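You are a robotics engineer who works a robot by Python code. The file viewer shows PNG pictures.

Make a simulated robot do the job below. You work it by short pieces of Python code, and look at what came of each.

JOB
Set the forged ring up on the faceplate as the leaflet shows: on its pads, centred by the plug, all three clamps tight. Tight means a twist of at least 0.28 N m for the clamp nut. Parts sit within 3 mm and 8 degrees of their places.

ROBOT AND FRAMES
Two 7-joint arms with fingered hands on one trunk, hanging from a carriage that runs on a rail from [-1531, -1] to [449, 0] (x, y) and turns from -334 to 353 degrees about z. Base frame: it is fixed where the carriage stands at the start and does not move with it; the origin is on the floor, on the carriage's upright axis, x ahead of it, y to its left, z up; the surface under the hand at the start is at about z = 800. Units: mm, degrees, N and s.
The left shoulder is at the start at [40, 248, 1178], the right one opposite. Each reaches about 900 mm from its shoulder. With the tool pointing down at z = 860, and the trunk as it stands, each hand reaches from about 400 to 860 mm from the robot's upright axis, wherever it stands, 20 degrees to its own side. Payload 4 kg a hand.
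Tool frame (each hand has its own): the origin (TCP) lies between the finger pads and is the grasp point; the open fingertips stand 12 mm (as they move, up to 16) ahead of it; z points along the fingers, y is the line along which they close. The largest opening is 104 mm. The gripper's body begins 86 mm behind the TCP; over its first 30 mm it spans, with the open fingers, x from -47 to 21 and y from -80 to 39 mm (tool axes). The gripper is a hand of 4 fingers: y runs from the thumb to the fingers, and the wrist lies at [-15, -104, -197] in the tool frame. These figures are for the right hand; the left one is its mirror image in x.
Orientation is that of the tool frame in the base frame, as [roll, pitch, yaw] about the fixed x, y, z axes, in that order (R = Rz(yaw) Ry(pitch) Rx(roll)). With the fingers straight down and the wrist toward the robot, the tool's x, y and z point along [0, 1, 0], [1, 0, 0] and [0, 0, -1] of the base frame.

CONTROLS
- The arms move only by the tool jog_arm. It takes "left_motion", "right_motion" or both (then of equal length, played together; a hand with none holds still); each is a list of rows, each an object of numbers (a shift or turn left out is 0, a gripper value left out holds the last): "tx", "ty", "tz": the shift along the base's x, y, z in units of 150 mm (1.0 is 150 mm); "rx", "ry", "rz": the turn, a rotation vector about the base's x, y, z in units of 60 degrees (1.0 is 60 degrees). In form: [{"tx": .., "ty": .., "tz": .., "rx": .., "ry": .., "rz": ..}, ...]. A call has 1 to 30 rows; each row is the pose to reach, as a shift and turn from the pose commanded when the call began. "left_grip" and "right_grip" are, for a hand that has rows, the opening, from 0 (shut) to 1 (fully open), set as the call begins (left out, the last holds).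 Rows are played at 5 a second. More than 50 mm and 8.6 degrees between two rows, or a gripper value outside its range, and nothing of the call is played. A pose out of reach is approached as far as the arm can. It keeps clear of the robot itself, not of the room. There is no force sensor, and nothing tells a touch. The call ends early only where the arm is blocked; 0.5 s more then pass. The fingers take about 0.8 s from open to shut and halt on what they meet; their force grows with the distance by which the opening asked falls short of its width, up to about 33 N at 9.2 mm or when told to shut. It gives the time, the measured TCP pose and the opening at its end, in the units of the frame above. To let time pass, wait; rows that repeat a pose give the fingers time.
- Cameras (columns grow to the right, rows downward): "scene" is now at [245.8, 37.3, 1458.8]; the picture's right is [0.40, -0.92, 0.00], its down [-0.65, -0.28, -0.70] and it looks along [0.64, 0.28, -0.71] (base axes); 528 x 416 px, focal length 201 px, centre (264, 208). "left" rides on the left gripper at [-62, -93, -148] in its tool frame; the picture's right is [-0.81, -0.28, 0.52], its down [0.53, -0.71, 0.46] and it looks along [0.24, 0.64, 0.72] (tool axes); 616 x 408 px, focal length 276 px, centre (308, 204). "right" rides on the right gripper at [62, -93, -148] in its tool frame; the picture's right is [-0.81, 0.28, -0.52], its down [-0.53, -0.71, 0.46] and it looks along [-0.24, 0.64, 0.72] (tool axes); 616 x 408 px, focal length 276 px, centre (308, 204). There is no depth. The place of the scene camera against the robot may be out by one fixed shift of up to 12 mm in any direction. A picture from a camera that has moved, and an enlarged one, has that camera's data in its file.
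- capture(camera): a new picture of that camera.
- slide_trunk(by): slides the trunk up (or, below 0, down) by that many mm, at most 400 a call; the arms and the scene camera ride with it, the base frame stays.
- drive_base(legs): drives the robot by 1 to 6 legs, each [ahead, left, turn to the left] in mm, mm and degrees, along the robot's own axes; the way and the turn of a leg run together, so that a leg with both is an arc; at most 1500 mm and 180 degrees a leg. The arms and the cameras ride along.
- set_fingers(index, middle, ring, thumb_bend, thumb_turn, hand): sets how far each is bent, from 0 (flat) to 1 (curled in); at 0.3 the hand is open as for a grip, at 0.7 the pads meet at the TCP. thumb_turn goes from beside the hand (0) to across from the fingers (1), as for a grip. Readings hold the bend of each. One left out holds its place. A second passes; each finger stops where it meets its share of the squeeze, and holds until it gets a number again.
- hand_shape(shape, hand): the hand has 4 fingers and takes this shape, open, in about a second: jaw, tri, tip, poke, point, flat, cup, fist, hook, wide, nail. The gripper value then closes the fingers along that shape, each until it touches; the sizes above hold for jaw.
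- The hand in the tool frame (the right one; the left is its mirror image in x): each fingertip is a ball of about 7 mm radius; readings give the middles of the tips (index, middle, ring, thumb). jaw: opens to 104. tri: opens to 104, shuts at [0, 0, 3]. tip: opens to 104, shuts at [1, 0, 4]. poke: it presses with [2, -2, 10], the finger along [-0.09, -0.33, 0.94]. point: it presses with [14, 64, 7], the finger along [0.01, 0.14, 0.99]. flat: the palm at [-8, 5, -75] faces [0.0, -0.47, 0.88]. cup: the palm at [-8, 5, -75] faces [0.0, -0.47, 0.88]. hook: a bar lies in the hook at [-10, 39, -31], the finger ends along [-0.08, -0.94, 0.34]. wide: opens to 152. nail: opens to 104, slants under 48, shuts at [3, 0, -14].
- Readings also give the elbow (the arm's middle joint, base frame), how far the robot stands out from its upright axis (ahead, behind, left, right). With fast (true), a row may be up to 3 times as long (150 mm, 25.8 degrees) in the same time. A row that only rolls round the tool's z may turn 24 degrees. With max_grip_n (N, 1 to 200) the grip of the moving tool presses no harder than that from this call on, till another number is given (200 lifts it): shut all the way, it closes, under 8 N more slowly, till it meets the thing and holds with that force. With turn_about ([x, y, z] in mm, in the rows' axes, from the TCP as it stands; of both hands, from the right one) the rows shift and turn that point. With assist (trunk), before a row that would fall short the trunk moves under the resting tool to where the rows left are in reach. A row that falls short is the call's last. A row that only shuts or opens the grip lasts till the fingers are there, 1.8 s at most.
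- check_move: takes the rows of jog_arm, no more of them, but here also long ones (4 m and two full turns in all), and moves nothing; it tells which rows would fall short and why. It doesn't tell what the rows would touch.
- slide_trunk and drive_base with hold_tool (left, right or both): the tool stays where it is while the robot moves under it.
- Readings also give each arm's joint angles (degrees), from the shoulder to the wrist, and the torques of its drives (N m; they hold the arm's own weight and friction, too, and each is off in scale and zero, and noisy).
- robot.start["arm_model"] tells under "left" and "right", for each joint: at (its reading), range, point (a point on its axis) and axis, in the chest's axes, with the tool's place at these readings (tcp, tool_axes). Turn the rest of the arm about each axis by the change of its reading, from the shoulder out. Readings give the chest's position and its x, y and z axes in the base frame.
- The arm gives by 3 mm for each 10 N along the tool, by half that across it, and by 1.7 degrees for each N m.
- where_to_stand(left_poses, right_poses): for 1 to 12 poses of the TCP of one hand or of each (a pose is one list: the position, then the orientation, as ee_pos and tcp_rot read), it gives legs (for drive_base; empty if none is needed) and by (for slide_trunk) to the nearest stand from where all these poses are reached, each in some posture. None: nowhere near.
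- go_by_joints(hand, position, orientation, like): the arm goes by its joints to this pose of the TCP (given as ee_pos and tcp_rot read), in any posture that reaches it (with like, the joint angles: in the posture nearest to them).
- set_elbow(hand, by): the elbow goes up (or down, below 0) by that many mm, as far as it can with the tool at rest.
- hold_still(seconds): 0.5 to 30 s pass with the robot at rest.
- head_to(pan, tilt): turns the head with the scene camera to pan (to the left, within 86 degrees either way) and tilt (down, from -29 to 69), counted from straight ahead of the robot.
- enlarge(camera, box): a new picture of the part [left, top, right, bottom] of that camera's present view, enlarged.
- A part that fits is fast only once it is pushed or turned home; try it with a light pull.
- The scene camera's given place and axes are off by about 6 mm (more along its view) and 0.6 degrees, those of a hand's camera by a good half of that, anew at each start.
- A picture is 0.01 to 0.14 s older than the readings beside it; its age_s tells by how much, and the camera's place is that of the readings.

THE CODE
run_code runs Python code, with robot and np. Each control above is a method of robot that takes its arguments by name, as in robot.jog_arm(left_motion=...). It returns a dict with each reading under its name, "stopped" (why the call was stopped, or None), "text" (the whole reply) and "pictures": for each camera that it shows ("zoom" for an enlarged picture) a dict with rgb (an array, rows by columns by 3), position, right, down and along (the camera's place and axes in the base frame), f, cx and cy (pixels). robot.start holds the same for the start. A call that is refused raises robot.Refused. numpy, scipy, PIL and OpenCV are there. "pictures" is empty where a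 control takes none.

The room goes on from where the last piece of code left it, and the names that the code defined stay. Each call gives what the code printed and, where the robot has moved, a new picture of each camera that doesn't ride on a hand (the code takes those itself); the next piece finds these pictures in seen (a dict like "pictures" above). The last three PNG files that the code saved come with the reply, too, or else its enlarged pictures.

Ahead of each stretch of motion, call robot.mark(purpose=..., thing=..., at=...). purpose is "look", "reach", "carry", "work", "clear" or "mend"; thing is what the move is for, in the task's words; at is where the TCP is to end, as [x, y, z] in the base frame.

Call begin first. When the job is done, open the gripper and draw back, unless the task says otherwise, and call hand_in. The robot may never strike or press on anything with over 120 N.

Request:
begin()

```text
The code runs in /workdir/runs/start0.
time_s: 0.0
left_ee_pos: [487.7, 429.9, 1067.5]
left_tcp_rot: [180.0, 0.0, 90.0]
left_opening: 103.5
left_shape: jaw
left_bend: [0.3, 0.3, 0.3, 0.3, 0.97]
left_fingertips: [[-6.4, 57.8, 3.4], [10.5, 59.2, 4.3], [28.4, 60.0, 0.0], [-0.3, -58.5, 1.4]]
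left_joint angles: [14.2, 75.9, 7.6, 117.4, 71.0, -82.4, 24.9]
left_joint torques: [9.3, 12.38, 7.95, 1.03, -0.2, 0.66, 0.09]
left_elbow: [87.6, 566.4, 1114.0]
right_ee_pos: [565.8, -46.4, 1099.1]
right_tcp_rot: [180.0, 0.0, 90.0]
right_opening: 103.6
right_shape: jaw
right_bend: [0.3, 0.3, 0.3, 0.3, 0.97]
right_fingertips: [[5.8, 57.6, 2.4], [-11.4, 59.0, 3.4], [-27.9, 59.3, 0.3], [0.1, -59.1, 1.4]]
right_joint angles: [92.5, 28.7, -74.8, 101.4, -119.8, 93.0, -112.2]
right_joint torques: [16.95, -0.26, 9.16, 0.03, -0.49, -0.26, 0.08]
right_elbow: [340.4, -377.0, 1199.2]
trunk travel left (down, up): [-300.0, 463.0]
robot x, y, heading: [1.7, 0.6, -0.2]
stands out: [643.0, 94.0, 639.0, 449.0]
chest position: [-0.1, 0.1, 1177.7]
chest axes: [[1.0, 0.0, 0.0], [0.0, 1.0, 0.0], [0.0, 0.0, 1.0]]
head pan, tilt: [23.5, 45.4]
at 0 s; pictures: scene
```

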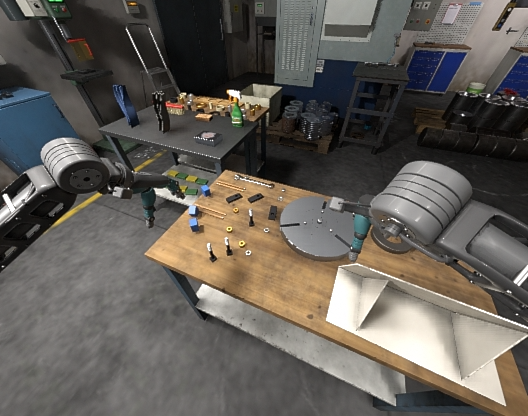

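```python
from PIL import Image
import json
def save(p,name):
    Image.fromarray(np.asarray(p['rgb']).astype(np.uint8)).save(name)
print(robot.start.keys())
print({k:v for k,v in robot.start['pictures']['scene'].items() if k!='rgb'})
print(robot.start['arm_model'])
r=robot.enlarge(camera='scene',box=[150,160,300,280]); save(r['pictures']['zoom'],'z1.png'); z1=r['pictures']['zoom']
print({k:v for k,v in z1.items() if k!='rgb'}, z1['rgb'].shape)
r=robot.capture(camera='left'); save(r['pictures']['left'],'l.png'); l0=r['pictures']['left']
r=robot.capture(camera='right'); save(r['pictures']['right'],'r.png'); r0=r['pictures']['right']
```

```text
dict_keys(['stopped', 'text', 'time_s', 'left_ee_pos', 'left_tcp_rot', 'left_opening', 'left_shape', 'left_bend', 'left_fingertips', 'left_joint angles', 'left_joint torques', 'left_elbow', 'right_ee_pos', 'right_tcp_rot', 'right_opening', 'right_shape', 'right_bend', 'right_fingertips', 'right_joint angles', 'right_joint torques', 'right_elbow', 'trunk travel left (down, up)', 'robot x, y, heading', 'stands out', 'chest position', 'chest axes', 'head pan, tilt', 'pictures', 'arm_model'])
{'position': array([ 245.8,   37.3, 1458.8]), 'right': array([ 0.3983, -0.9173,  0.    ]), 'down': array([-0.6527, -0.2834, -0.7026]), 'along': array([ 0.6445,  0.2799, -0.7116]), 'f': 200.8, 'cx': 264.0, 'cy': 208.0, 'age_s': 0.023}
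{'left': {'at': [14.21, 75.86, 7.63, 117.43, 71.04, -82.45, 24.94], 'range': [[-66.0, 170.0], [-23.0, 147.0], [-147.0, 147.0], [2.0, 144.0], [-164.0, 164.0], [-115.0, 115.0], [-172.0, 172.0]], 'point': [[40.0, 176.5, 0.0], [40.0, 248.3, 0.0], [45.8, 342.7, -23.0], [88.0, 563.9, -65.5], [192.5, 543.8, -17.7], [383.0, 443.9, 86.5], [416.1, 443.9, 42.6]], 'axis': [[0.0, -1.0, 0.0], [0.9694, 0.0, 0.2455], [-0.06, -0.9697, 0.2369], [0.3647, -0.2422, -0.8991], [-0.7971, 0.4179, -0.4359], [-0.3367, -0.9068, -0.2537], [-0.6018, -0.0001, 0.7987]], 'slides': [False, False, False, False, False, False, False], 'tcp': [487.5, 429.0, -110.8], 'tool_axes': [[0.0, 1.0, 0.0], [1.0, 0.0, -0.0001], [-0.0001, 0.0, -1.0]]}, 'right': {'at': [92.48, 28.69, -74.8, 101.4, -119.79, 93.0, -112.19], 'range': [[-66.0, 170.0], [-23.0, 147.0], [-147.0, 147.0], [2.0, 144.0], [-164.0, 164.0], [-115.0, 115.0], [-172.0, 172.0]], 'point': [[40.0, -176.5, 0.0], [40.0, -248.3, 0.0], [125.3, -295.0, 3.7], [338.3, -378.0, 21.0], [397.7, -283.3, 54.1], [462.1, -62.3, 118.4], [495.2, -62.2, 74.4]], 'axis': [[0.0, -1.0, 0.0], [0.0432, 0.0, -0.9991], [0.8764, -0.4801, 0.0379], [-0.1675, -0.23, 0.9587], [0.2693, 0.9247, 0.2689], [-0.7399, 0.3774, -0.5569], [0.6015, 0.0005, -0.7989]], 'slides': [False, False, False, False, False, False, False], 'tcp': [566.5, -47.2, -78.9], 'tool_axes': [[-0.0006, 1.0, 0.0002], [1.0, 0.0006, -0.0004], [-0.0004, 0.0002, -1.0]]}}
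{'position': array([ 245.8,   37.3, 1458.8]), 'right': array([ 0.3983, -0.9173,  0.    ]), 'down': array([-0.6527, -0.2834, -0.7026]), 'along': array([ 0.6445,  0.2799, -0.7116]), 'f': 696.1, 'cx': 399.2, 'cy': 166.4, 'age_s': 0.023} (416, 528, 3)
at 0 s; pictures: z1.png, l.png, r.png
```

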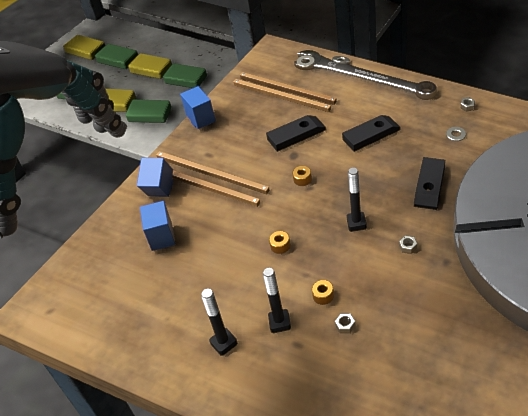

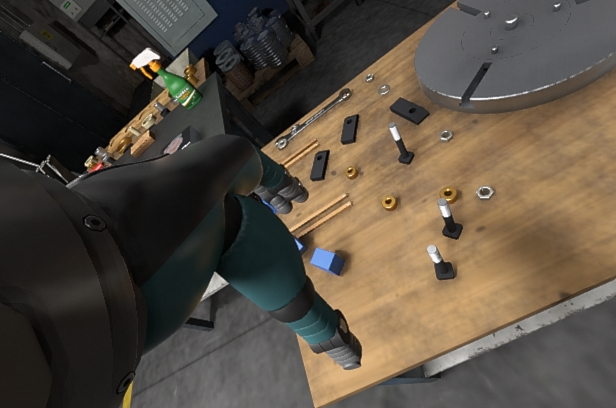

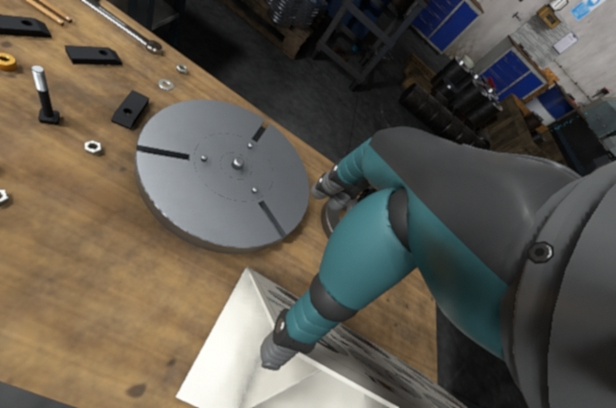

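```python
r=robot.enlarge(camera='scene',box=[260,170,440,300]); save(r['pictures']['zoom'],'z1.png'); z2=r['pictures']['zoom']
r=robot.enlarge(camera='scene',box=[300,230,528,416]); save(r['pictures']['zoom'],'z2.png'); 
r=robot.enlarge(camera='right',box=[170,200,480,408]); save(r['pictures']['zoom'],'z3.png'); 
for p in (l0,r0): print({k:v for k,v in p.items() if k!='rgb'})
```

```text
{'position': array([ 394. ,  366.2, 1214.2]), 'right': array([-0.2752, -0.8094, -0.5188]), 'down': array([-0.7125,  0.5341, -0.455 ]), 'along': array([ 0.6453,  0.2444, -0.7237]), 'f': 276.0, 'cx': 308.0, 'cy': 204.0, 'age_s': 0.017}
{'position': array([ 473.3,   15.1, 1247.8]), 'right': array([ 0.2767, -0.8102,  0.5168]), 'down': array([-0.7132, -0.5336, -0.4544]), 'along': array([ 0.6439, -0.2429, -0.7255]), 'f': 276.0, 'cx': 308.0, 'cy': 204.0, 'age_s': 0.04}
at 0 s; pictures: z1.png, z2.png, z3.png
```

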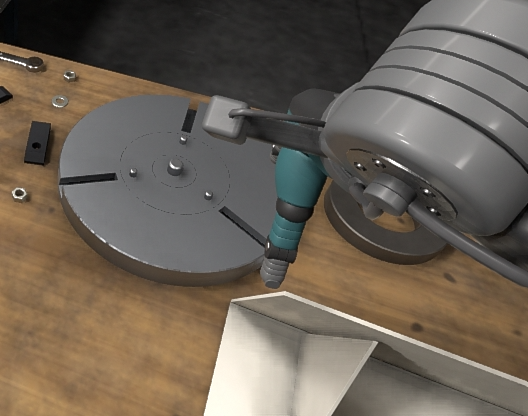

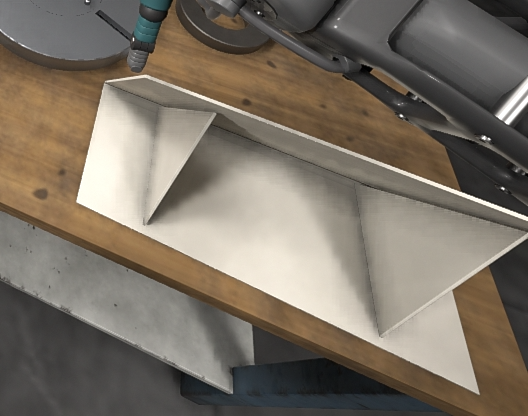

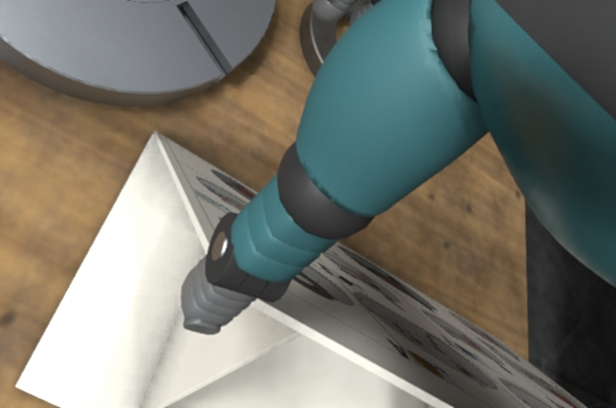

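```python
s0=robot.start['pictures']['scene']
def ray(p,u,v):
    d=np.array(p['along'])+np.array(p['right'])*(u-p['cx'])/p['f']+np.array(p['down'])*(v-p['cy'])/p['f']
    return np.array(p['position'],float),d/np.linalg.norm(d)
def onz(p,u,v,z=800):
    o,d=ray(p,u,v); return o+d*(z-o[2])/d[2]
def tri(*obs):
    A=np.zeros((3,3));b=np.zeros(3);R=[]
    for p,u,v in obs:
        o,d=ray(p,u,v);M=np.eye(3)-np.outer(d,d);A+=M;b+=M@o;R.append((o,M))
    x=np.linalg.solve(A,b)
    return x,[round(float(np.linalg.norm(M@(x-o))),1) for o,M in R]
def proj(p,X):
    d=np.array(X,float)-p['position'];z=d@p['along']
    return np.array([p['cx']+p['f']*(d@p['right'])/z,p['cy']+p['f']*(d@p['down'])/z])
np.set_printoptions(precision=1,suppress=True,linewidth=160)
for n,(u,v) in dict(tabNL=(145,255),tabFL=(224,170),tabNR=(470,416),leaf1=(327,321),leaf2=(506,407),leaf3=(340,266),ring=(394,240),plate=(320,220)).items(): print(n,onz(s0,u,v))
print('nut',tri((z1,408,243),(l0,446,135),(r0,93,147)))
print('nut2',tri((z1,345,322),(l0,485,192)))
print('washer',tri((z1,456,133),(l0,383,89),(r0,166,85)))
print('nut3',tri((z1,468,103),(l0,370,77),(r0,182,68)))
print('pin',tri((z2,175,163),(l0,511,20),(r0,238,162)))
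print('leaftop',tri((s0,356,263),(r0,248,268)), tri((s0,340,266),(r0,248,268)))
print('leafbase',tri((s0,327,321),(r0,177,397)))
```

```text
tabNL [438.1 606.7 800. ]
tabFL [1029.9  625.1  800. ]
tabNR [ 418.4 -399.7  800. ]
leaf1 [485.1 -62.3 800. ]
leaf2 [ 469.3 -480.5  800. ]
leaf3 [682.9 -70.1 800. ]
ring [ 884.4 -250.   800. ]
plate [872.2  43.5 800. ]
nut (array([718.1, 229.3, 808.2]), [4.4, 3.2, 2.1])
nut2 (array([589.7, 250.8, 814.4]), [2.6, 2.6])
washer (array([930. , 245.4, 799.8]), [4.7, 2.6, 2.5])
nut3 (array([988.9, 249. , 807.8]), [4.6, 4.9, 2.6])
pin (array([821.3,  40.6, 847.1]), [6.7, 4.8, 3.3])
leaftop (array([591.5, -59. , 977.9]), [19.4, 19.4]) (array([647.4, -62.8, 854.2]), [1.6, 1.6])
leafbase (array([477.8, -60.4, 820.7]), [1.2, 1.2])
at 0 s; pictures: none, as the robot has not moved
```

```python
print(robot.where_to_stand(left_poses=[[830,40,880,180,0,90],[720,230,820,180,0,90],[990,250,820,180,0,90],[560,400,830,180,0,90]],right_poses=[[830,40,880,180,0,90],[870,-250,830,180,0,90]])['text'])
print([m for m in dir(robot) if not m.startswith('_')])
r=robot.enlarge(camera='right',box=[290,150,400,260]); save(r['pictures']['zoom'],'z3.png'); 
r=robot.enlarge(camera='right',box=[120,80,330,270]); save(r['pictures']['zoom'],'z2.png'); zr=r['pictures']['zoom']
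r=robot.enlarge(camera='left',box=[260,60,520,300]); save(r['pictures']['zoom'],'z1.png'); zl=r['pictures']['zoom']
```

```text
legs: [[374.1, 0.3, 0.0]]
by: 100.0
['Refused', 'start']
at 0 s; pictures: scene, z3.png, z2.png, z1.png
```

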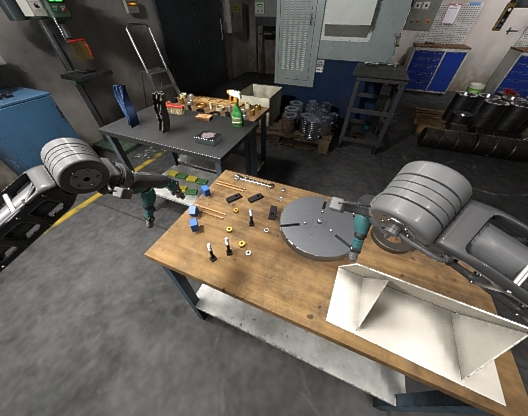

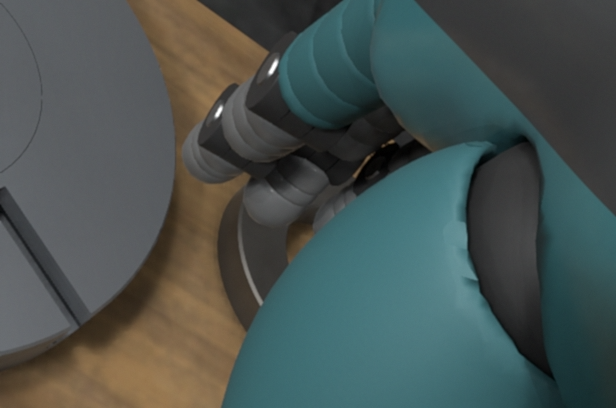

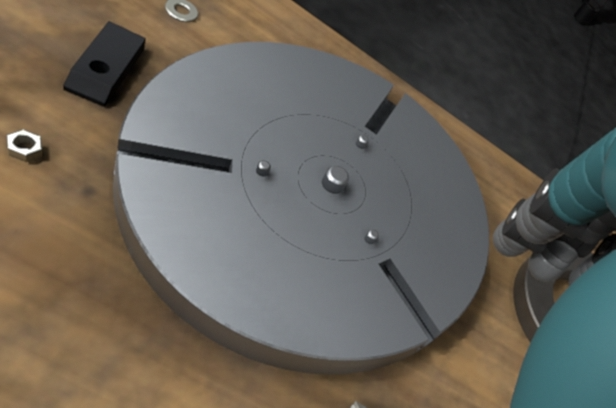

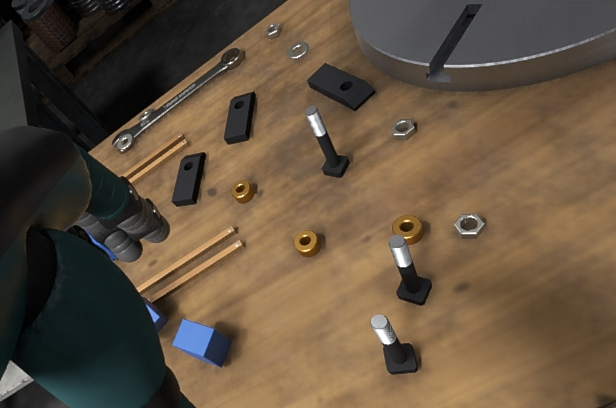

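```python
robot.mark(purpose='look',thing='leaflet',at=[940,-46,1199])
r=robot.slide_trunk(by=100); print(r['stopped'])
r=robot.drive_base(legs=[[374,0,0]]); print(r['text'])
r=robot.head_to(pan=-55,tilt=69); print(r['text'])
```

```text
None
time_s: 4.5
left_ee_pos: [868.4, 426.5, 1166.5]
left_tcp_rot: [180.0, 0.0, 89.5]
left_opening: 103.5
left_shape: jaw
left_bend: [0.3, 0.3, 0.3, 0.3, 0.97]
left_fingertips: [[-6.4, 57.8, 3.4], [10.5, 59.2, 4.3], [28.4, 60.0, 0.0], [-0.3, -58.5, 1.4]]
left_joint angles: [14.9, 76.2, 7.3, 117.3, 71.4, -82.6, 25.0]
left_joint torques: [9.43, 12.21, 7.72, 0.79, -0.13, 0.64, 0.06]
left_elbow: [472.3, 562.9, 1215.0]
right_ee_pos: [944.4, -50.9, 1198.0]
right_tcp_rot: [180.0, 0.0, 89.7]
right_opening: 103.6
right_shape: jaw
right_bend: [0.3, 0.3, 0.3, 0.3, 0.97]
right_fingertips: [[5.8, 57.6, 2.4], [-11.4, 59.0, 3.4], [-27.9, 59.3, 0.3], [0.1, -59.1, 1.4]]
right_joint angles: [92.9, 28.7, -74.8, 101.3, -119.4, 93.1, -112.3]
right_joint torques: [17.48, 0.43, 8.85, -0.15, -0.44, -0.22, 0.12]
right_elbow: [713.1, -380.5, 1296.4]
trunk travel left (down, up): [-397.0, 366.0]
robot x, y, heading: [377.1, -0.9, -0.3]
stands out: [643.0, 94.0, 639.0, 449.0]
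chest position: [377.2, -0.0, 1274.6]
chest axes: [[1.0, -0.0076, 0.0002], [0.0076, 1.0, 0.0001], [-0.0002, -0.0001, 1.0]]
head pan, tilt: [23.5, 45.4]
time_s: 6.5
left_ee_pos: [868.7, 426.4, 1166.3]
left_tcp_rot: [180.0, 0.0, 89.5]
left_opening: 103.5
left_shape: jaw
left_bend: [0.3, 0.3, 0.3, 0.3, 0.97]
left_fingertips: [[-6.4, 57.8, 3.4], [10.5, 59.2, 4.3], [28.4, 60.0, 0.0], [-0.3, -58.5, 1.4]]
left_joint angles: [14.9, 76.2, 7.3, 117.3, 71.4, -82.6, 25.0]
left_joint torques: [9.32, 12.87, 8.26, 0.86, -0.19, 0.62, 0.05]
left_elbow: [472.3, 562.9, 1215.0]
right_ee_pos: [944.6, -51.0, 1197.9]
right_tcp_rot: [180.0, 0.0, 89.7]
right_opening: 103.6
right_shape: jaw
right_bend: [0.3, 0.3, 0.3, 0.3, 0.97]
right_fingertips: [[5.8, 57.6, 2.4], [-11.4, 59.0, 3.4], [-27.9, 59.3, 0.3], [0.1, -59.1, 1.4]]
right_joint angles: [92.9, 28.7, -74.8, 101.3, -119.4, 93.1, -112.3]
right_joint torques: [17.72, 0.23, 8.78, -0.22, -0.47, -0.26, 0.04]
right_elbow: [714.3, -380.0, 1295.0]
trunk travel left (down, up): [-397.0, 366.0]
robot x, y, heading: [377.5, -0.9, -0.3]
stands out: [642.0, 94.0, 639.0, 449.0]
chest position: [377.4, -0.1, 1274.6]
chest axes: [[1.0, -0.0076, 0.0], [0.0076, 1.0, 0.0], [0.0, 0.0, 1.0]]
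head pan, tilt: [-55.1, 68.8]
at 6 s; pictures: scene
```

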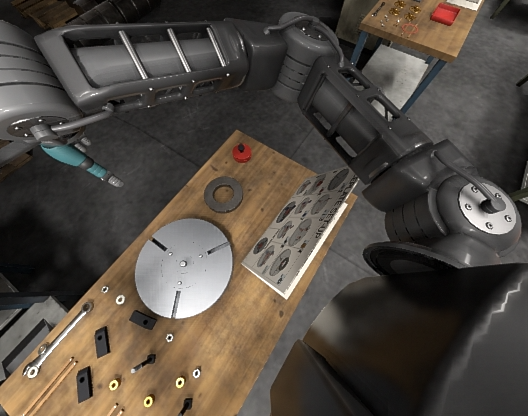

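```python
s1=seen['scene']; print({k:v for k,v in s1.items() if k!='rgb'})
r=robot.enlarge(camera='scene',box=[230,160,390,300]); save(r['pictures']['zoom'],'z1.png'); zz=r['pictures']['zoom']
```

```text
{'position': array([ 572.6,  -51.9, 1523.5]), 'right': array([-0.8, -0.6,  0. ]), 'down': array([-0.5,  0.8, -0.4]), 'along': array([ 0.2, -0.3, -0.9]), 'f': 200.8, 'cx': 264.0, 'cy': 208.0, 'age_s': 0.015}
at 6 s; pictures: z1.png
```

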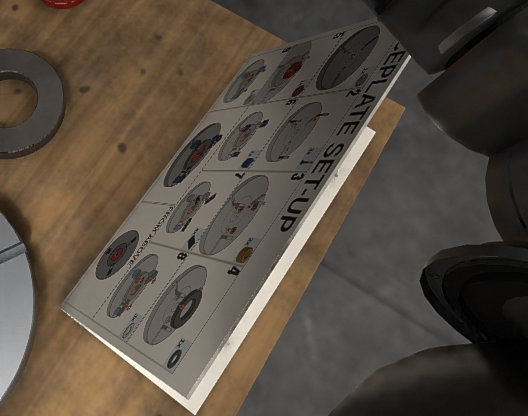

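```python
import cv2
np.set_printoptions(precision=2,suppress=True,linewidth=170)
SZ={'scene':(528,416),'left':(616,408),'right':(616,408)}
def zoom(cam,u,v,k=6):
    W,H=SZ[cam];w,h=W/k,H/k
    l=min(max(u-w/2,0),W-w);t=min(max(v-h/2,0),H-h)
    return robot.enlarge(camera=cam,box=[float(l),float(t),float(l+w),float(t+h)])['pictures']['zoom']
def tiles(cam,box,k=6):
    W,H=SZ[cam];w,h=W/k,H/k
    nx=max(1,int(np.ceil((box[2]-box[0]-2)/(w-2))));ny=max(1,int(np.ceil((box[3]-box[1]-2)/(h-2))))
    us=np.linspace(box[0]+w/2,box[2]-w/2,nx) if nx>1 else [(box[0]+box[2])/2]
    vs=np.linspace(box[1]+h/2,box[3]-h/2,ny) if ny>1 else [(box[1]+box[3])/2]
    return [zoom(cam,u,v,k) for v in vs for u in us]
def plane_view(ps,O,ex,ey,W,H):
    # pixel (i,j) -> O+ex*i+ey*j
    i,j=np.meshgrid(np.arange(W),np.arange(H))
    X=np.array(O,float)+i[...,None]*np.array(ex,float)+j[...,None]*np.array(ey,float)
    out=np.zeros((H,W,3),np.uint8);best=np.zeros((H,W))
    for p in ps:
        d=X-p['position'];z=d@p['along']
        u=(p['cx']+p['f']*(d@p['right'])/z-0.5).astype(np.float32);v=(p['cy']+p['f']*(d@p['down'])/z-0.5).astype(np.float32)
        h,w=p['rgb'].shape[:2]
        m=np.minimum(np.minimum(u+1,w-u),np.minimum(v+1,h-v))*(z>0)
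        im=cv2.remap(np.asarray(p['rgb'],np.uint8),u,v,cv2.INTER_CUBIC,borderMode=cv2.BORDER_REPLICATE)
        k=m>best;out[k]=im[k];best[k]=m[k]
    return out
T=tiles('scene',[240,160,365,300])
print(len(T),T[0]['f'])
A=onz(zz,252,55,803);B=onz(zz,60,308,803);print(A,B)
ex=(B-A)/np.linalg.norm(B-A)
o,d=ray(zz,187,397); t=((B-o)@ex)/(d@ex); C=o+t*d; print(C, np.linalg.norm(C-B))
ey=(B-C)/np.linalg.norm(B-C)
im=plane_view(T,C-(B-A)-10*ex-10*ey,ex*0.3,ey*0.3,int((np.linalg.norm(B-A)+20)/0.3),int((np.linalg.norm(B-C)+20)/0.3))
im=np.clip(im*1.7,0,255).astype(np.uint8)
Image.fromarray(im).save('leaf.png');print(im.shape)
```

```text
6 1204.8
[ 662.92 -485.55  803.  ] [678.27 -66.65 803.  ]
[ 536.4   -61.45 1140.73] 366.35076878299753
(1287, 1463, 3)
at 6 s; pictures: leaf.png
```

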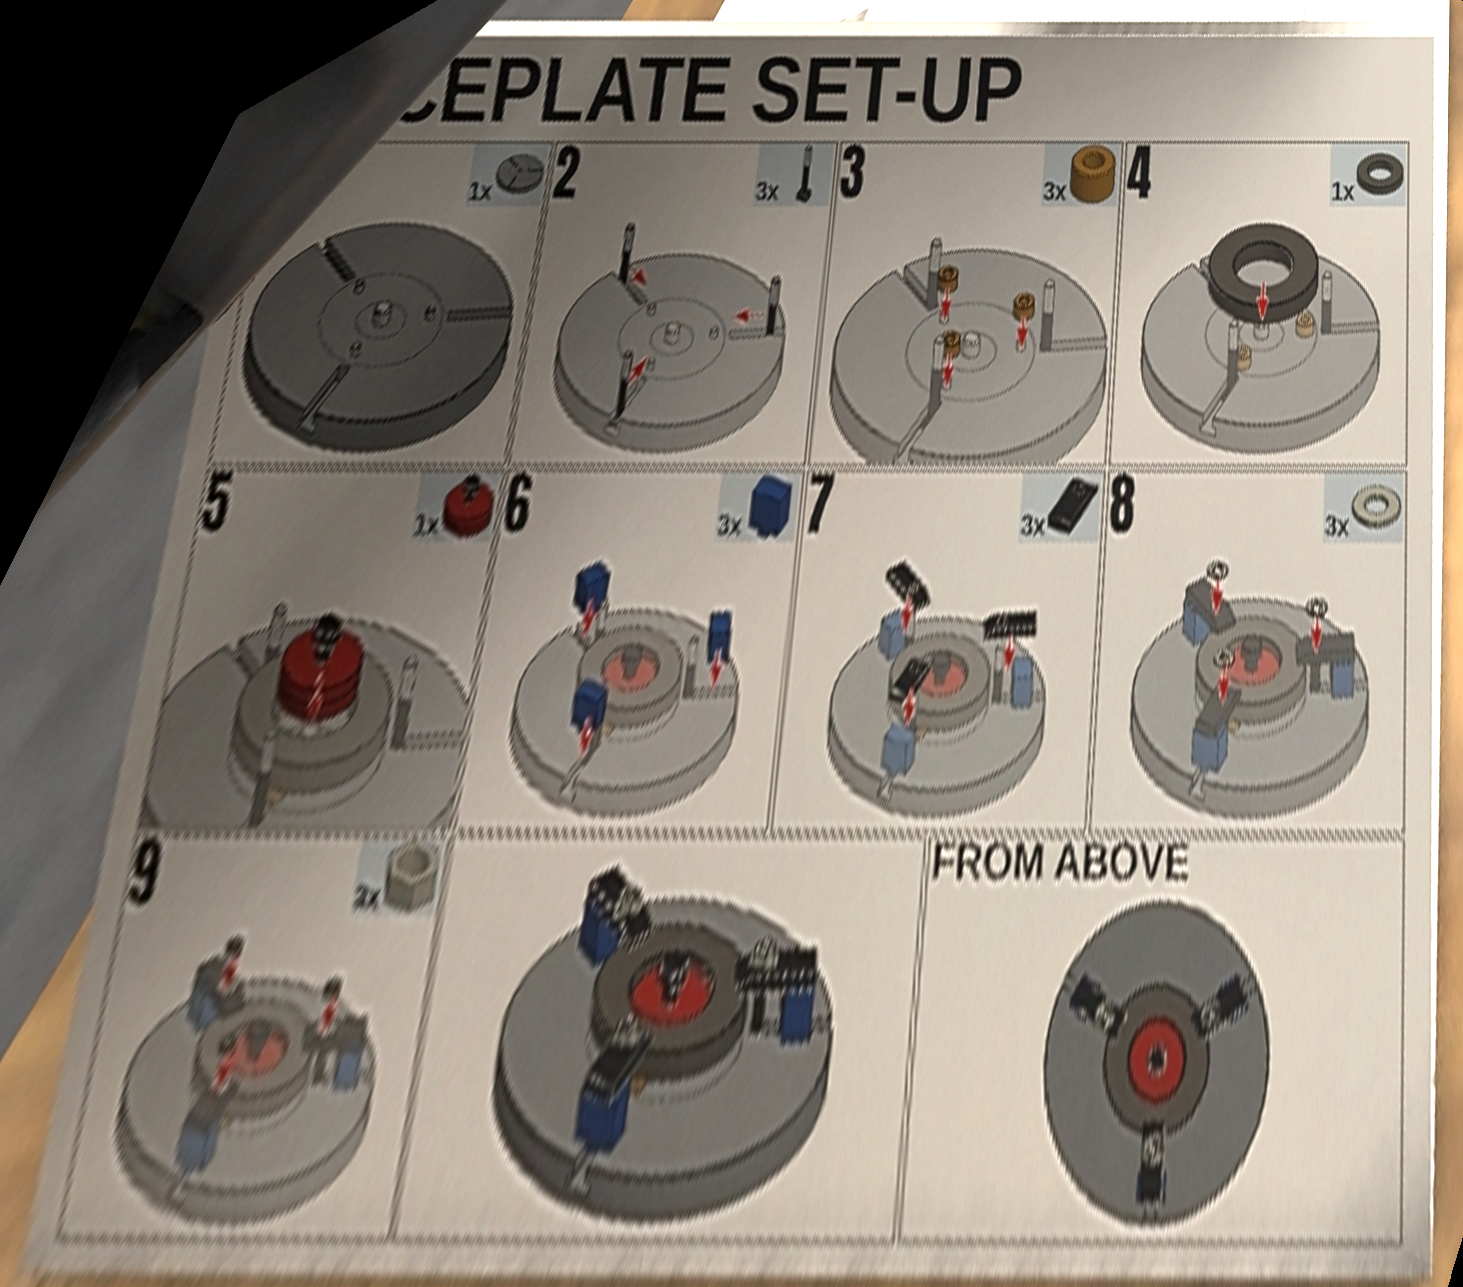

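```python
im0=plane_view(T,C-(B-A)-10*ex-10*ey,ex*0.3,ey*0.3,1463,1287)
src=np.float32([[553,143],[1408,143],[1402,1242],[392,1238]])
Wd=400
dst=np.float32([[Wd,100],[4*Wd,100],[4*Wd,100+1050],[Wd,100+1050]])
Hh=cv2.getPerspectiveTransform(src,dst)
im=cv2.warpPerspective(im0,Hh,(1620,1170),flags=cv2.INTER_CUBIC)
im=np.clip(im*1.9,0,255).astype(np.uint8)
Image.fromarray(im).save('leaf.png')
T1=tiles('scene',[0,120,300,416])
def top(ps,x0,x1,y0,y1,z=800,s=0.5):
    return plane_view(ps,[x1,y1,z],[0,-s,0],[-s,0,0],int((y1-y0)/s),int((x1-x0)/s))
Image.fromarray(top(T1,500,1080,-550,650,800,0.75)).save('top.png')
```

```text
at 6 s; pictures: leaf.png, top.png
```

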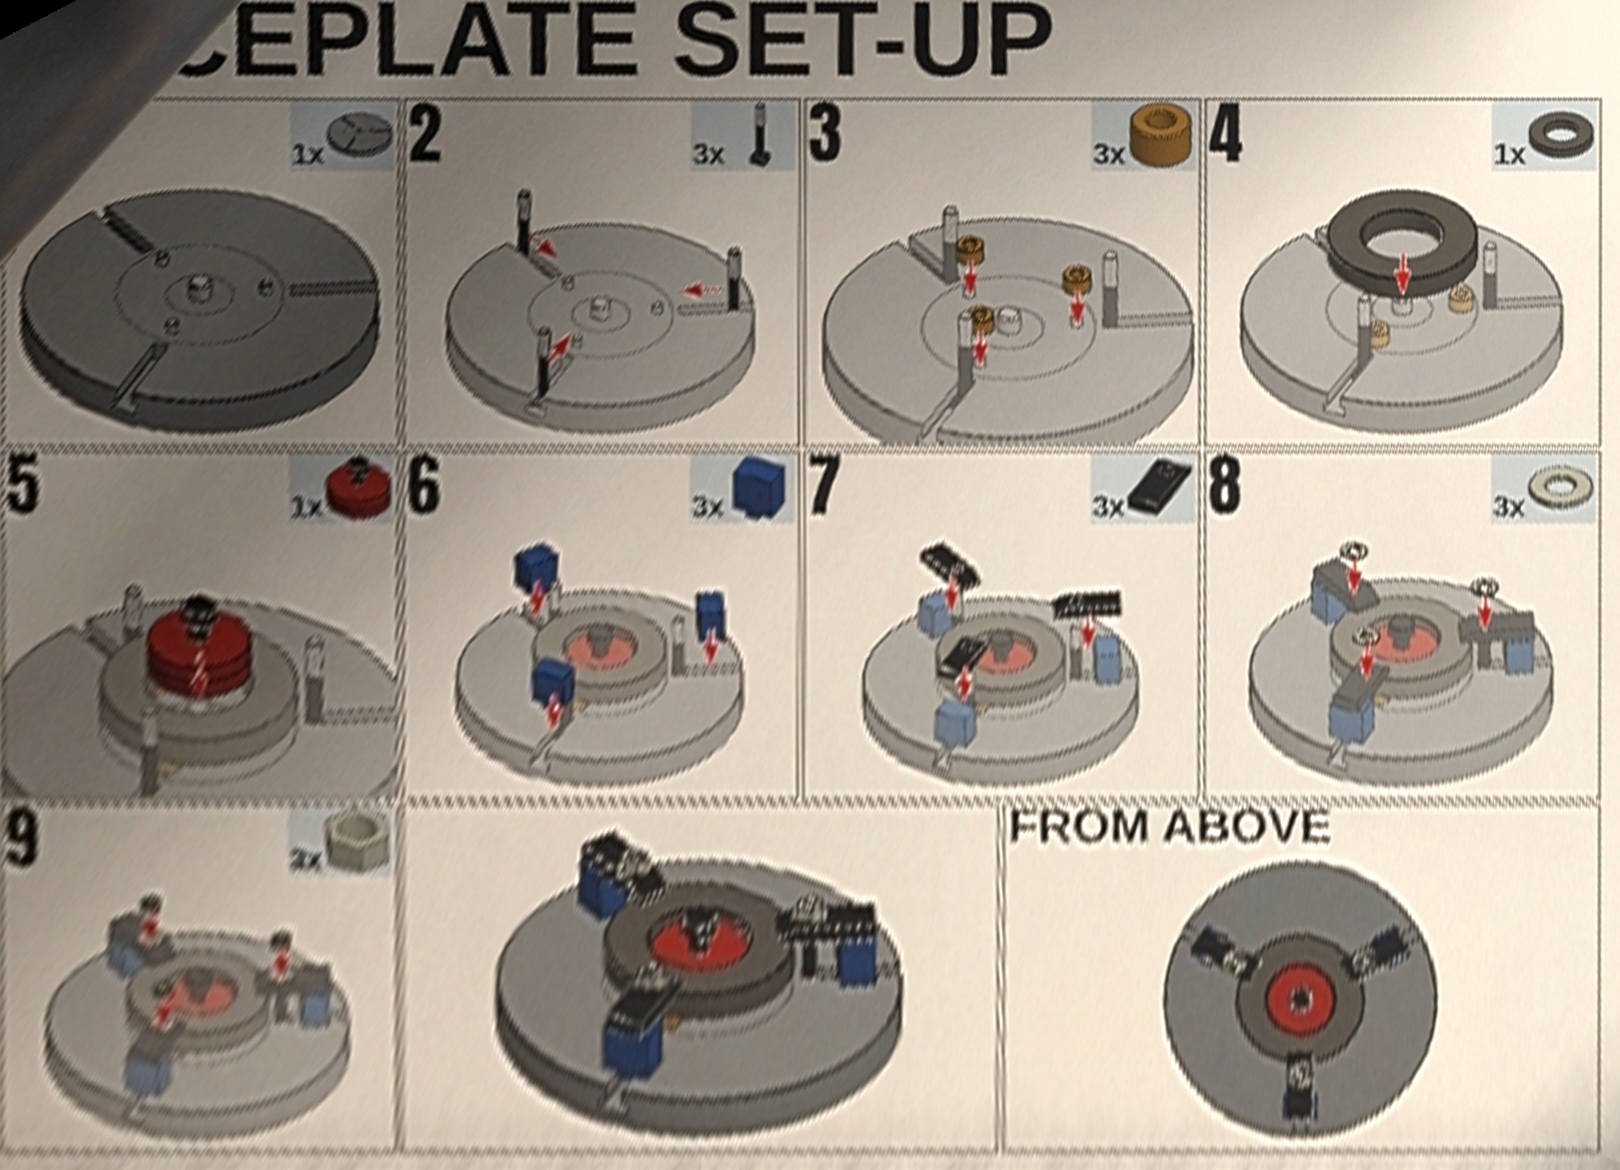

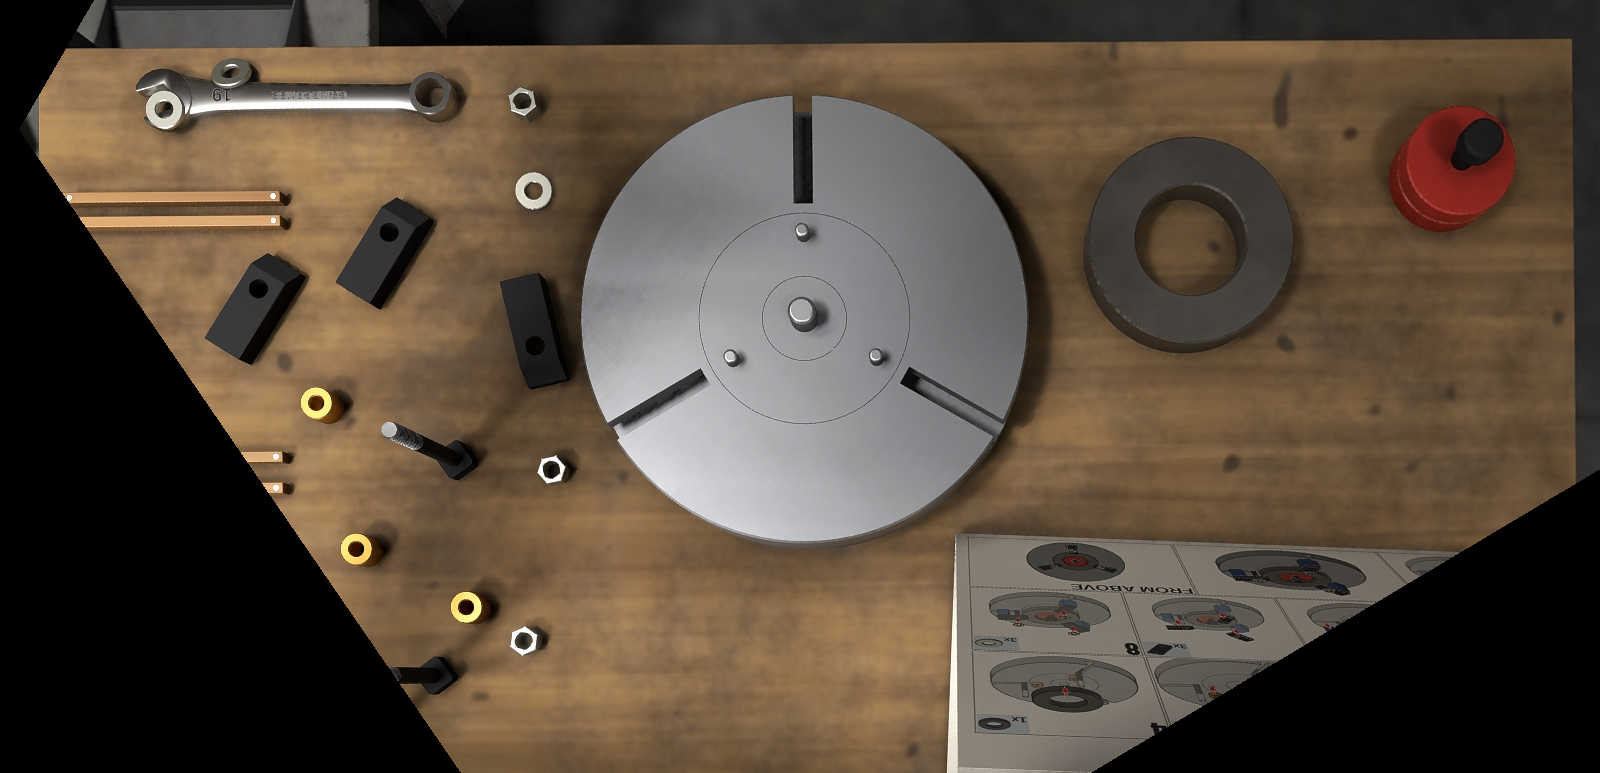

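```python
robot.mark(purpose='look',thing='parts on the bench',at=[868,426,1166])
r=robot.head_to(pan=25,tilt=69)
s2=robot.capture(camera='scene')['pictures']['scene']
print({k:v for k,v in s2.items() if k!='rgb'})
l1=robot.capture(camera='left')['pictures']['left']; save(l1,'l.png')
r1=robot.capture(camera='right')['pictures']['right']; save(r1,'r.png')
```

```text
{'position': array([ 593.9,   25.4, 1523.5]), 'right': array([ 0.42, -0.91,  0.  ]), 'down': array([-0.85, -0.39, -0.36]), 'along': array([ 0.33,  0.15, -0.93]), 'f': 200.8, 'cx': 264.0, 'cy': 208.0, 'age_s': 0.048}
at 8 s; pictures: scene, l.png, r.png
```

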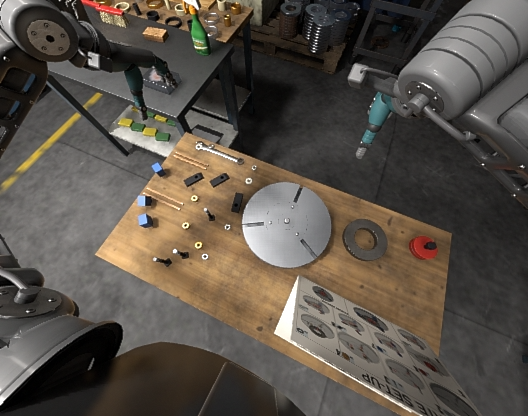

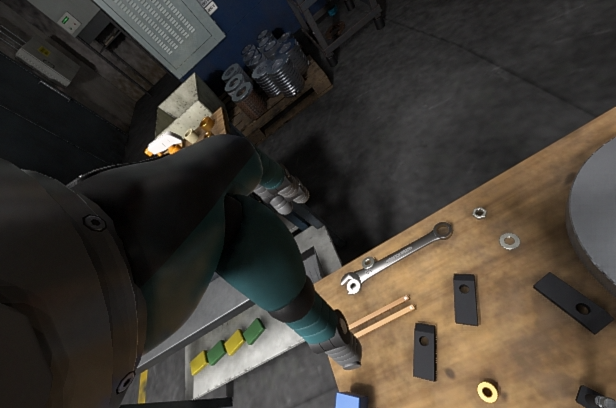

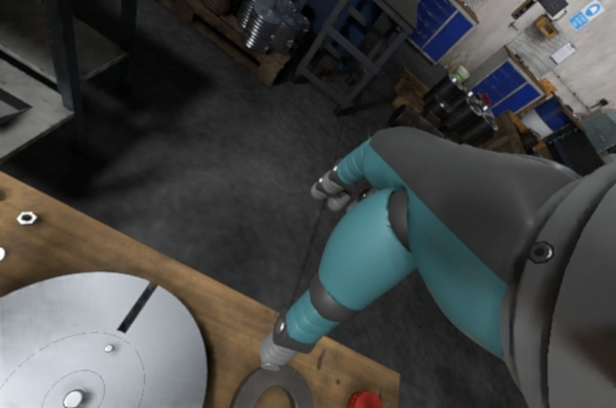

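```python
T2=tiles('scene',[90,130,460,410])
Image.fromarray(top(T2,480,1060,170,640,800,0.4)).save('top.png')
p=zoom('left',365,270,6); save(p,'z1.png'); zlw=p
TL1=tiles('left',[330,130,616,408],4)
TR1=tiles('right',[0,190,400,408],4)
A=onz(s2,298,277,803);B=onz(s2,437,360,803);print(A,B)
p=zoom('scene',150,200,6); save(p,'z2.png')
```

```text
[667.58 -67.85 803.  ] [ 621.54 -528.14  803.  ]
at 8 s; pictures: top.png, z1.png, z2.png
```

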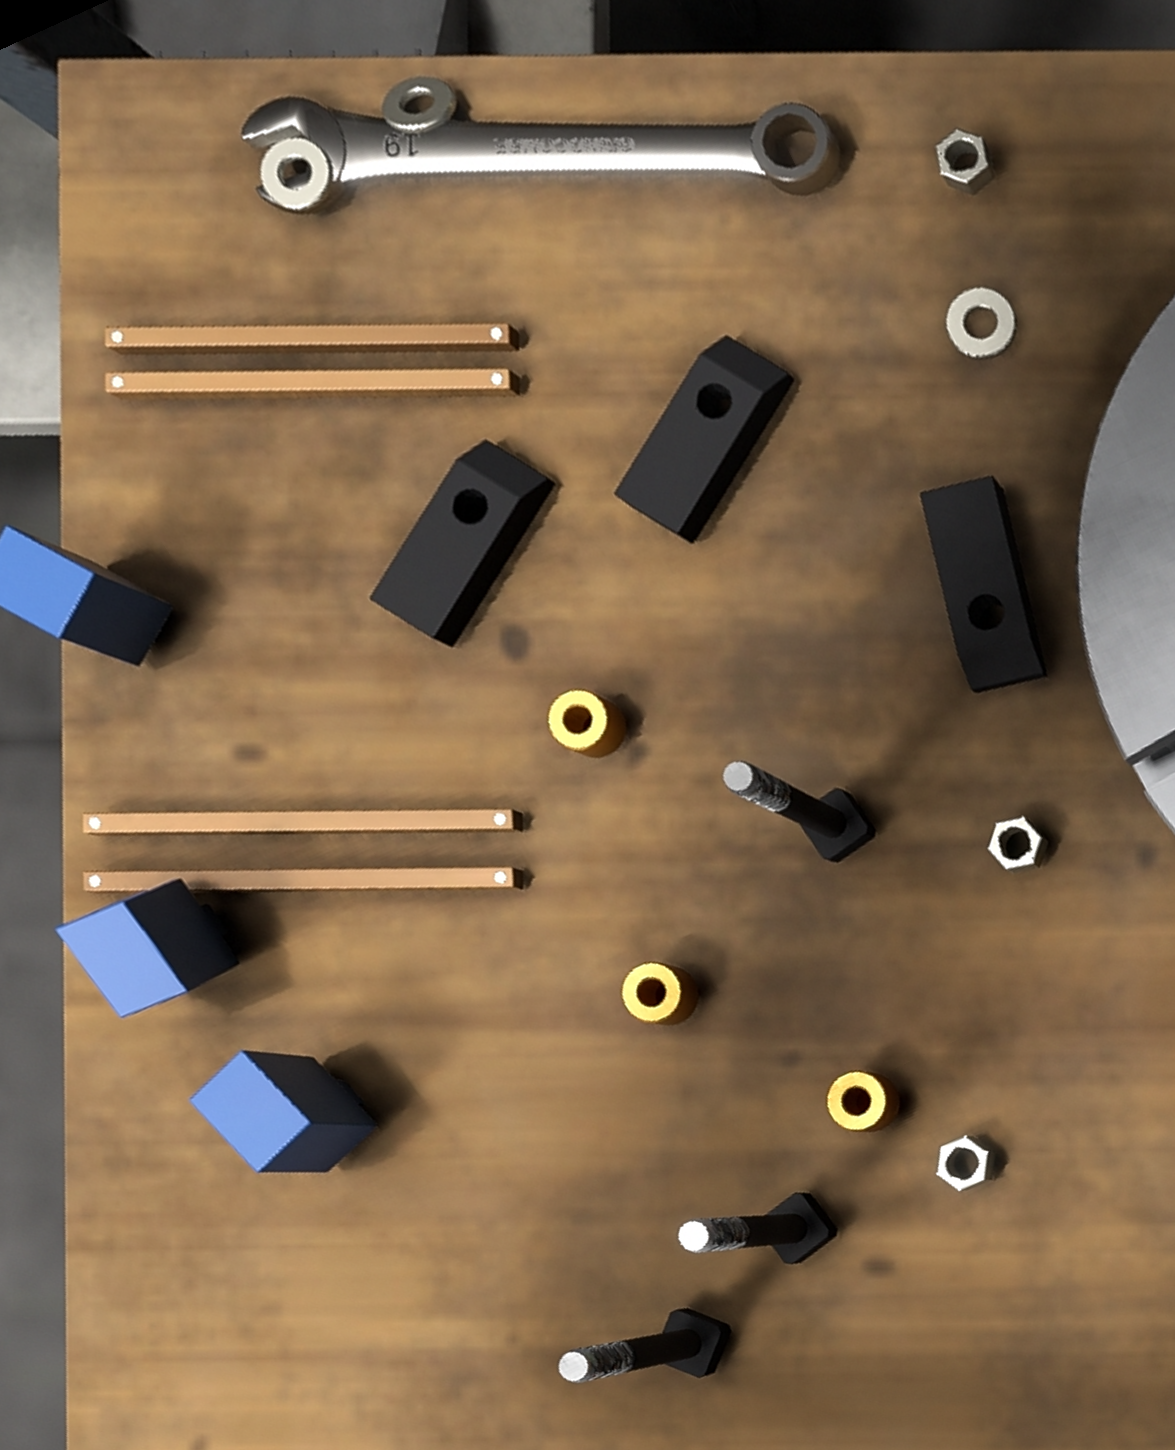

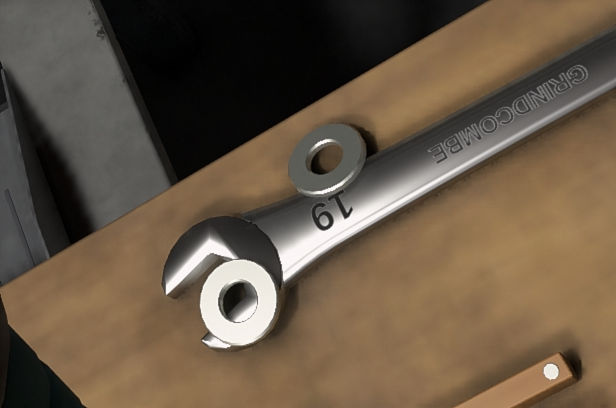

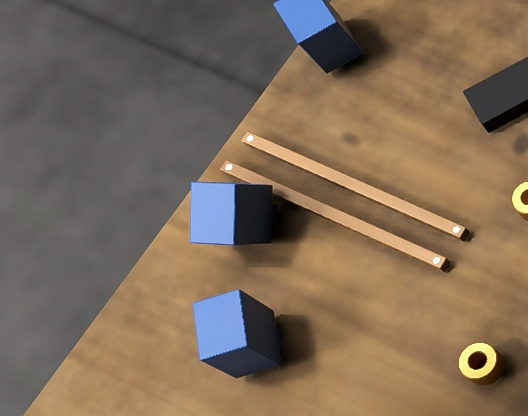

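```python
from scipy import ndimage as ndi, optimize as opt
from scipy.spatial.transform import Rotation as Ro
def sample(ps,X):
    X=np.asarray(X,float);sh=X.shape[:-1];Xf=X.reshape(-1,3)
    out=np.full((len(Xf),3),np.nan);best=np.zeros(len(Xf))
    for p in ps:
        d=Xf-p['position'];z=d@p['along']
        u=p['cx']+p['f']*(d@p['right'])/z-0.5;v=p['cy']+p['f']*(d@p['down'])/z-0.5
        h,w=p['rgb'].shape[:2]
        m=np.minimum(np.minimum(u+.5,w-.5-u),np.minimum(v+.5,h-.5-v))*(z>0)
        m=np.where(m>0,np.minimum(m,3)+p['f']*1e-2,0)
        k=m>best
        if k.any():
            for c in range(3): out[k,c]=ndi.map_coordinates(np.asarray(p['rgb'][...,c],float),[v[k],u[k]],order=1,mode='nearest')
            best[k]=m[k]
    return out.reshape(sh+(3,))
def fitcircle(ps,c,r,w=1.5,sign=-1,ang=None,fixr=False,it=3,ch=None):
    c=np.array(c,float);a=np.radians(np.arange(0,360,4) if ang is None else np.asarray(ang))
    n=np.c_[np.cos(a),np.sin(a),0*a]
    for k in range(it):
        t=np.linspace(-w,w,61)
        I=sample(ps,c+n[:,None,:]*(r+t)[None,:,None]); I=I.mean(-1) if ch is None else I@np.array(ch,float)
        ok=~np.isnan(I).any(1); 
        if ok.sum()<6: return None
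        I=np.nan_to_num(I)
        if sign==0: g=np.abs(ndi.gaussian_filter1d(I,2.5,axis=1,order=1,mode='nearest'))
        elif sign==2: g=-ndi.gaussian_filter1d(I,2.5,axis=1,mode='nearest')
        else: g=sign*ndi.gaussian_filter1d(I,2.5,axis=1,order=1,mode='nearest')
        j=g.argmax(1);P=(c+n*(r+t[j])[:,None])[ok]
        f=lambda q:np.hypot(P[:,0]-q[0],P[:,1]-q[1])-(r if fixr else q[2])
        s=opt.least_squares(f,[c[0],c[1],r],loss='cauchy',f_scale=0.15)
        c[:2]=s.x[:2];r=r if fixr else s.x[2];w=max(w*0.6,0.7)
    return c,r,float(np.median(np.abs(s.fun)))
def crop(ps,c,R=20,n=200):
    s=2*R/n
    return plane_view(ps,[c[0]+R,c[1]+R,c[2]],[0,-s,0],[-s,0,0],n,n)
def sheet(ims,name,cols=6):
    h=max(i.shape[0] for i in ims);w=max(i.shape[1] for i in ims);rows=-(-len(ims)//cols)
    S=np.zeros((rows*h,min(cols,len(ims))*w,3),np.uint8)
    for k,i in enumerate(ims): S[k//cols*h:k//cols*h+i.shape[0],k%cols*w:k%cols*w+i.shape[1]]=i
    Image.fromarray(S).save(name)
# rough features from the top view (T2)
def t2(i,j,z):
    X=np.array([1060-j*0.4,640-i*0.4,800.]);o=s2['position'];return o+(X-o)*(z-o[2])/(800-o[2])
F={'wash':(t2(981,322,803),13.5),'padA':(t2(578,719,816),11.5),'padB':(t2(651,992,816),11.5),'padC':(t2(856,1101,816),11.5),
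'boltA':(t2(738,775,885),5.5),'boltB':(t2(692,1236,885),5.5),'boltC':(t2(573,1366,885),5.5),
'n1':(t2(496,333,808),2.2),'n2':(t2(497,379,808),2.2),'n3':(t2(499,819,808),2.2),'n4':(t2(500,877,808),2.2),'washB':(t2(295,174,810),13.5),
'nutA':(t2(961,156,811),6),'nutB':(t2(1015,843,811),6),'nutC':(t2(962,1162,811),6)}
V={'s0':[z1,z2],'s1':T1,'s2':T2,'l0':[zl],'l1':TL1,'r0':[zr,r0],'r1':TR1}
for nm,keys in (('a.png',list(F)[:8]),('b.png',list(F)[8:])):
    sheet([crop(V[v],F[k][0],30,200) for v in V for k in keys],nm,len(keys))
for k in F: print(k,F[k][0])
```

```text
wash [929.8  246.68 803.  ]
padA [768.45 400.32 816.  ]
padB [661.67 371.77 816.  ]
padC [619.03 291.58 816.  ]
boltA [731.66 307.28 885.  ]
boltB [568.92 323.51 885.  ]
boltC [523.03 365.52 885.  ]
n1 [923.12 437.   808.  ]
n2 [904.92 436.6  808.  ]
n3 [730.87 435.81 808.  ]
n4 [707.93 435.42 808.  ]
washB [984.92 515.14 810.  ]
nutA [991.46 252.1  811.  ]
nutB [720.84 230.83 811.  ]
nutC [595.18 251.71 811.  ]
at 8 s; pictures: a.png, b.png
```

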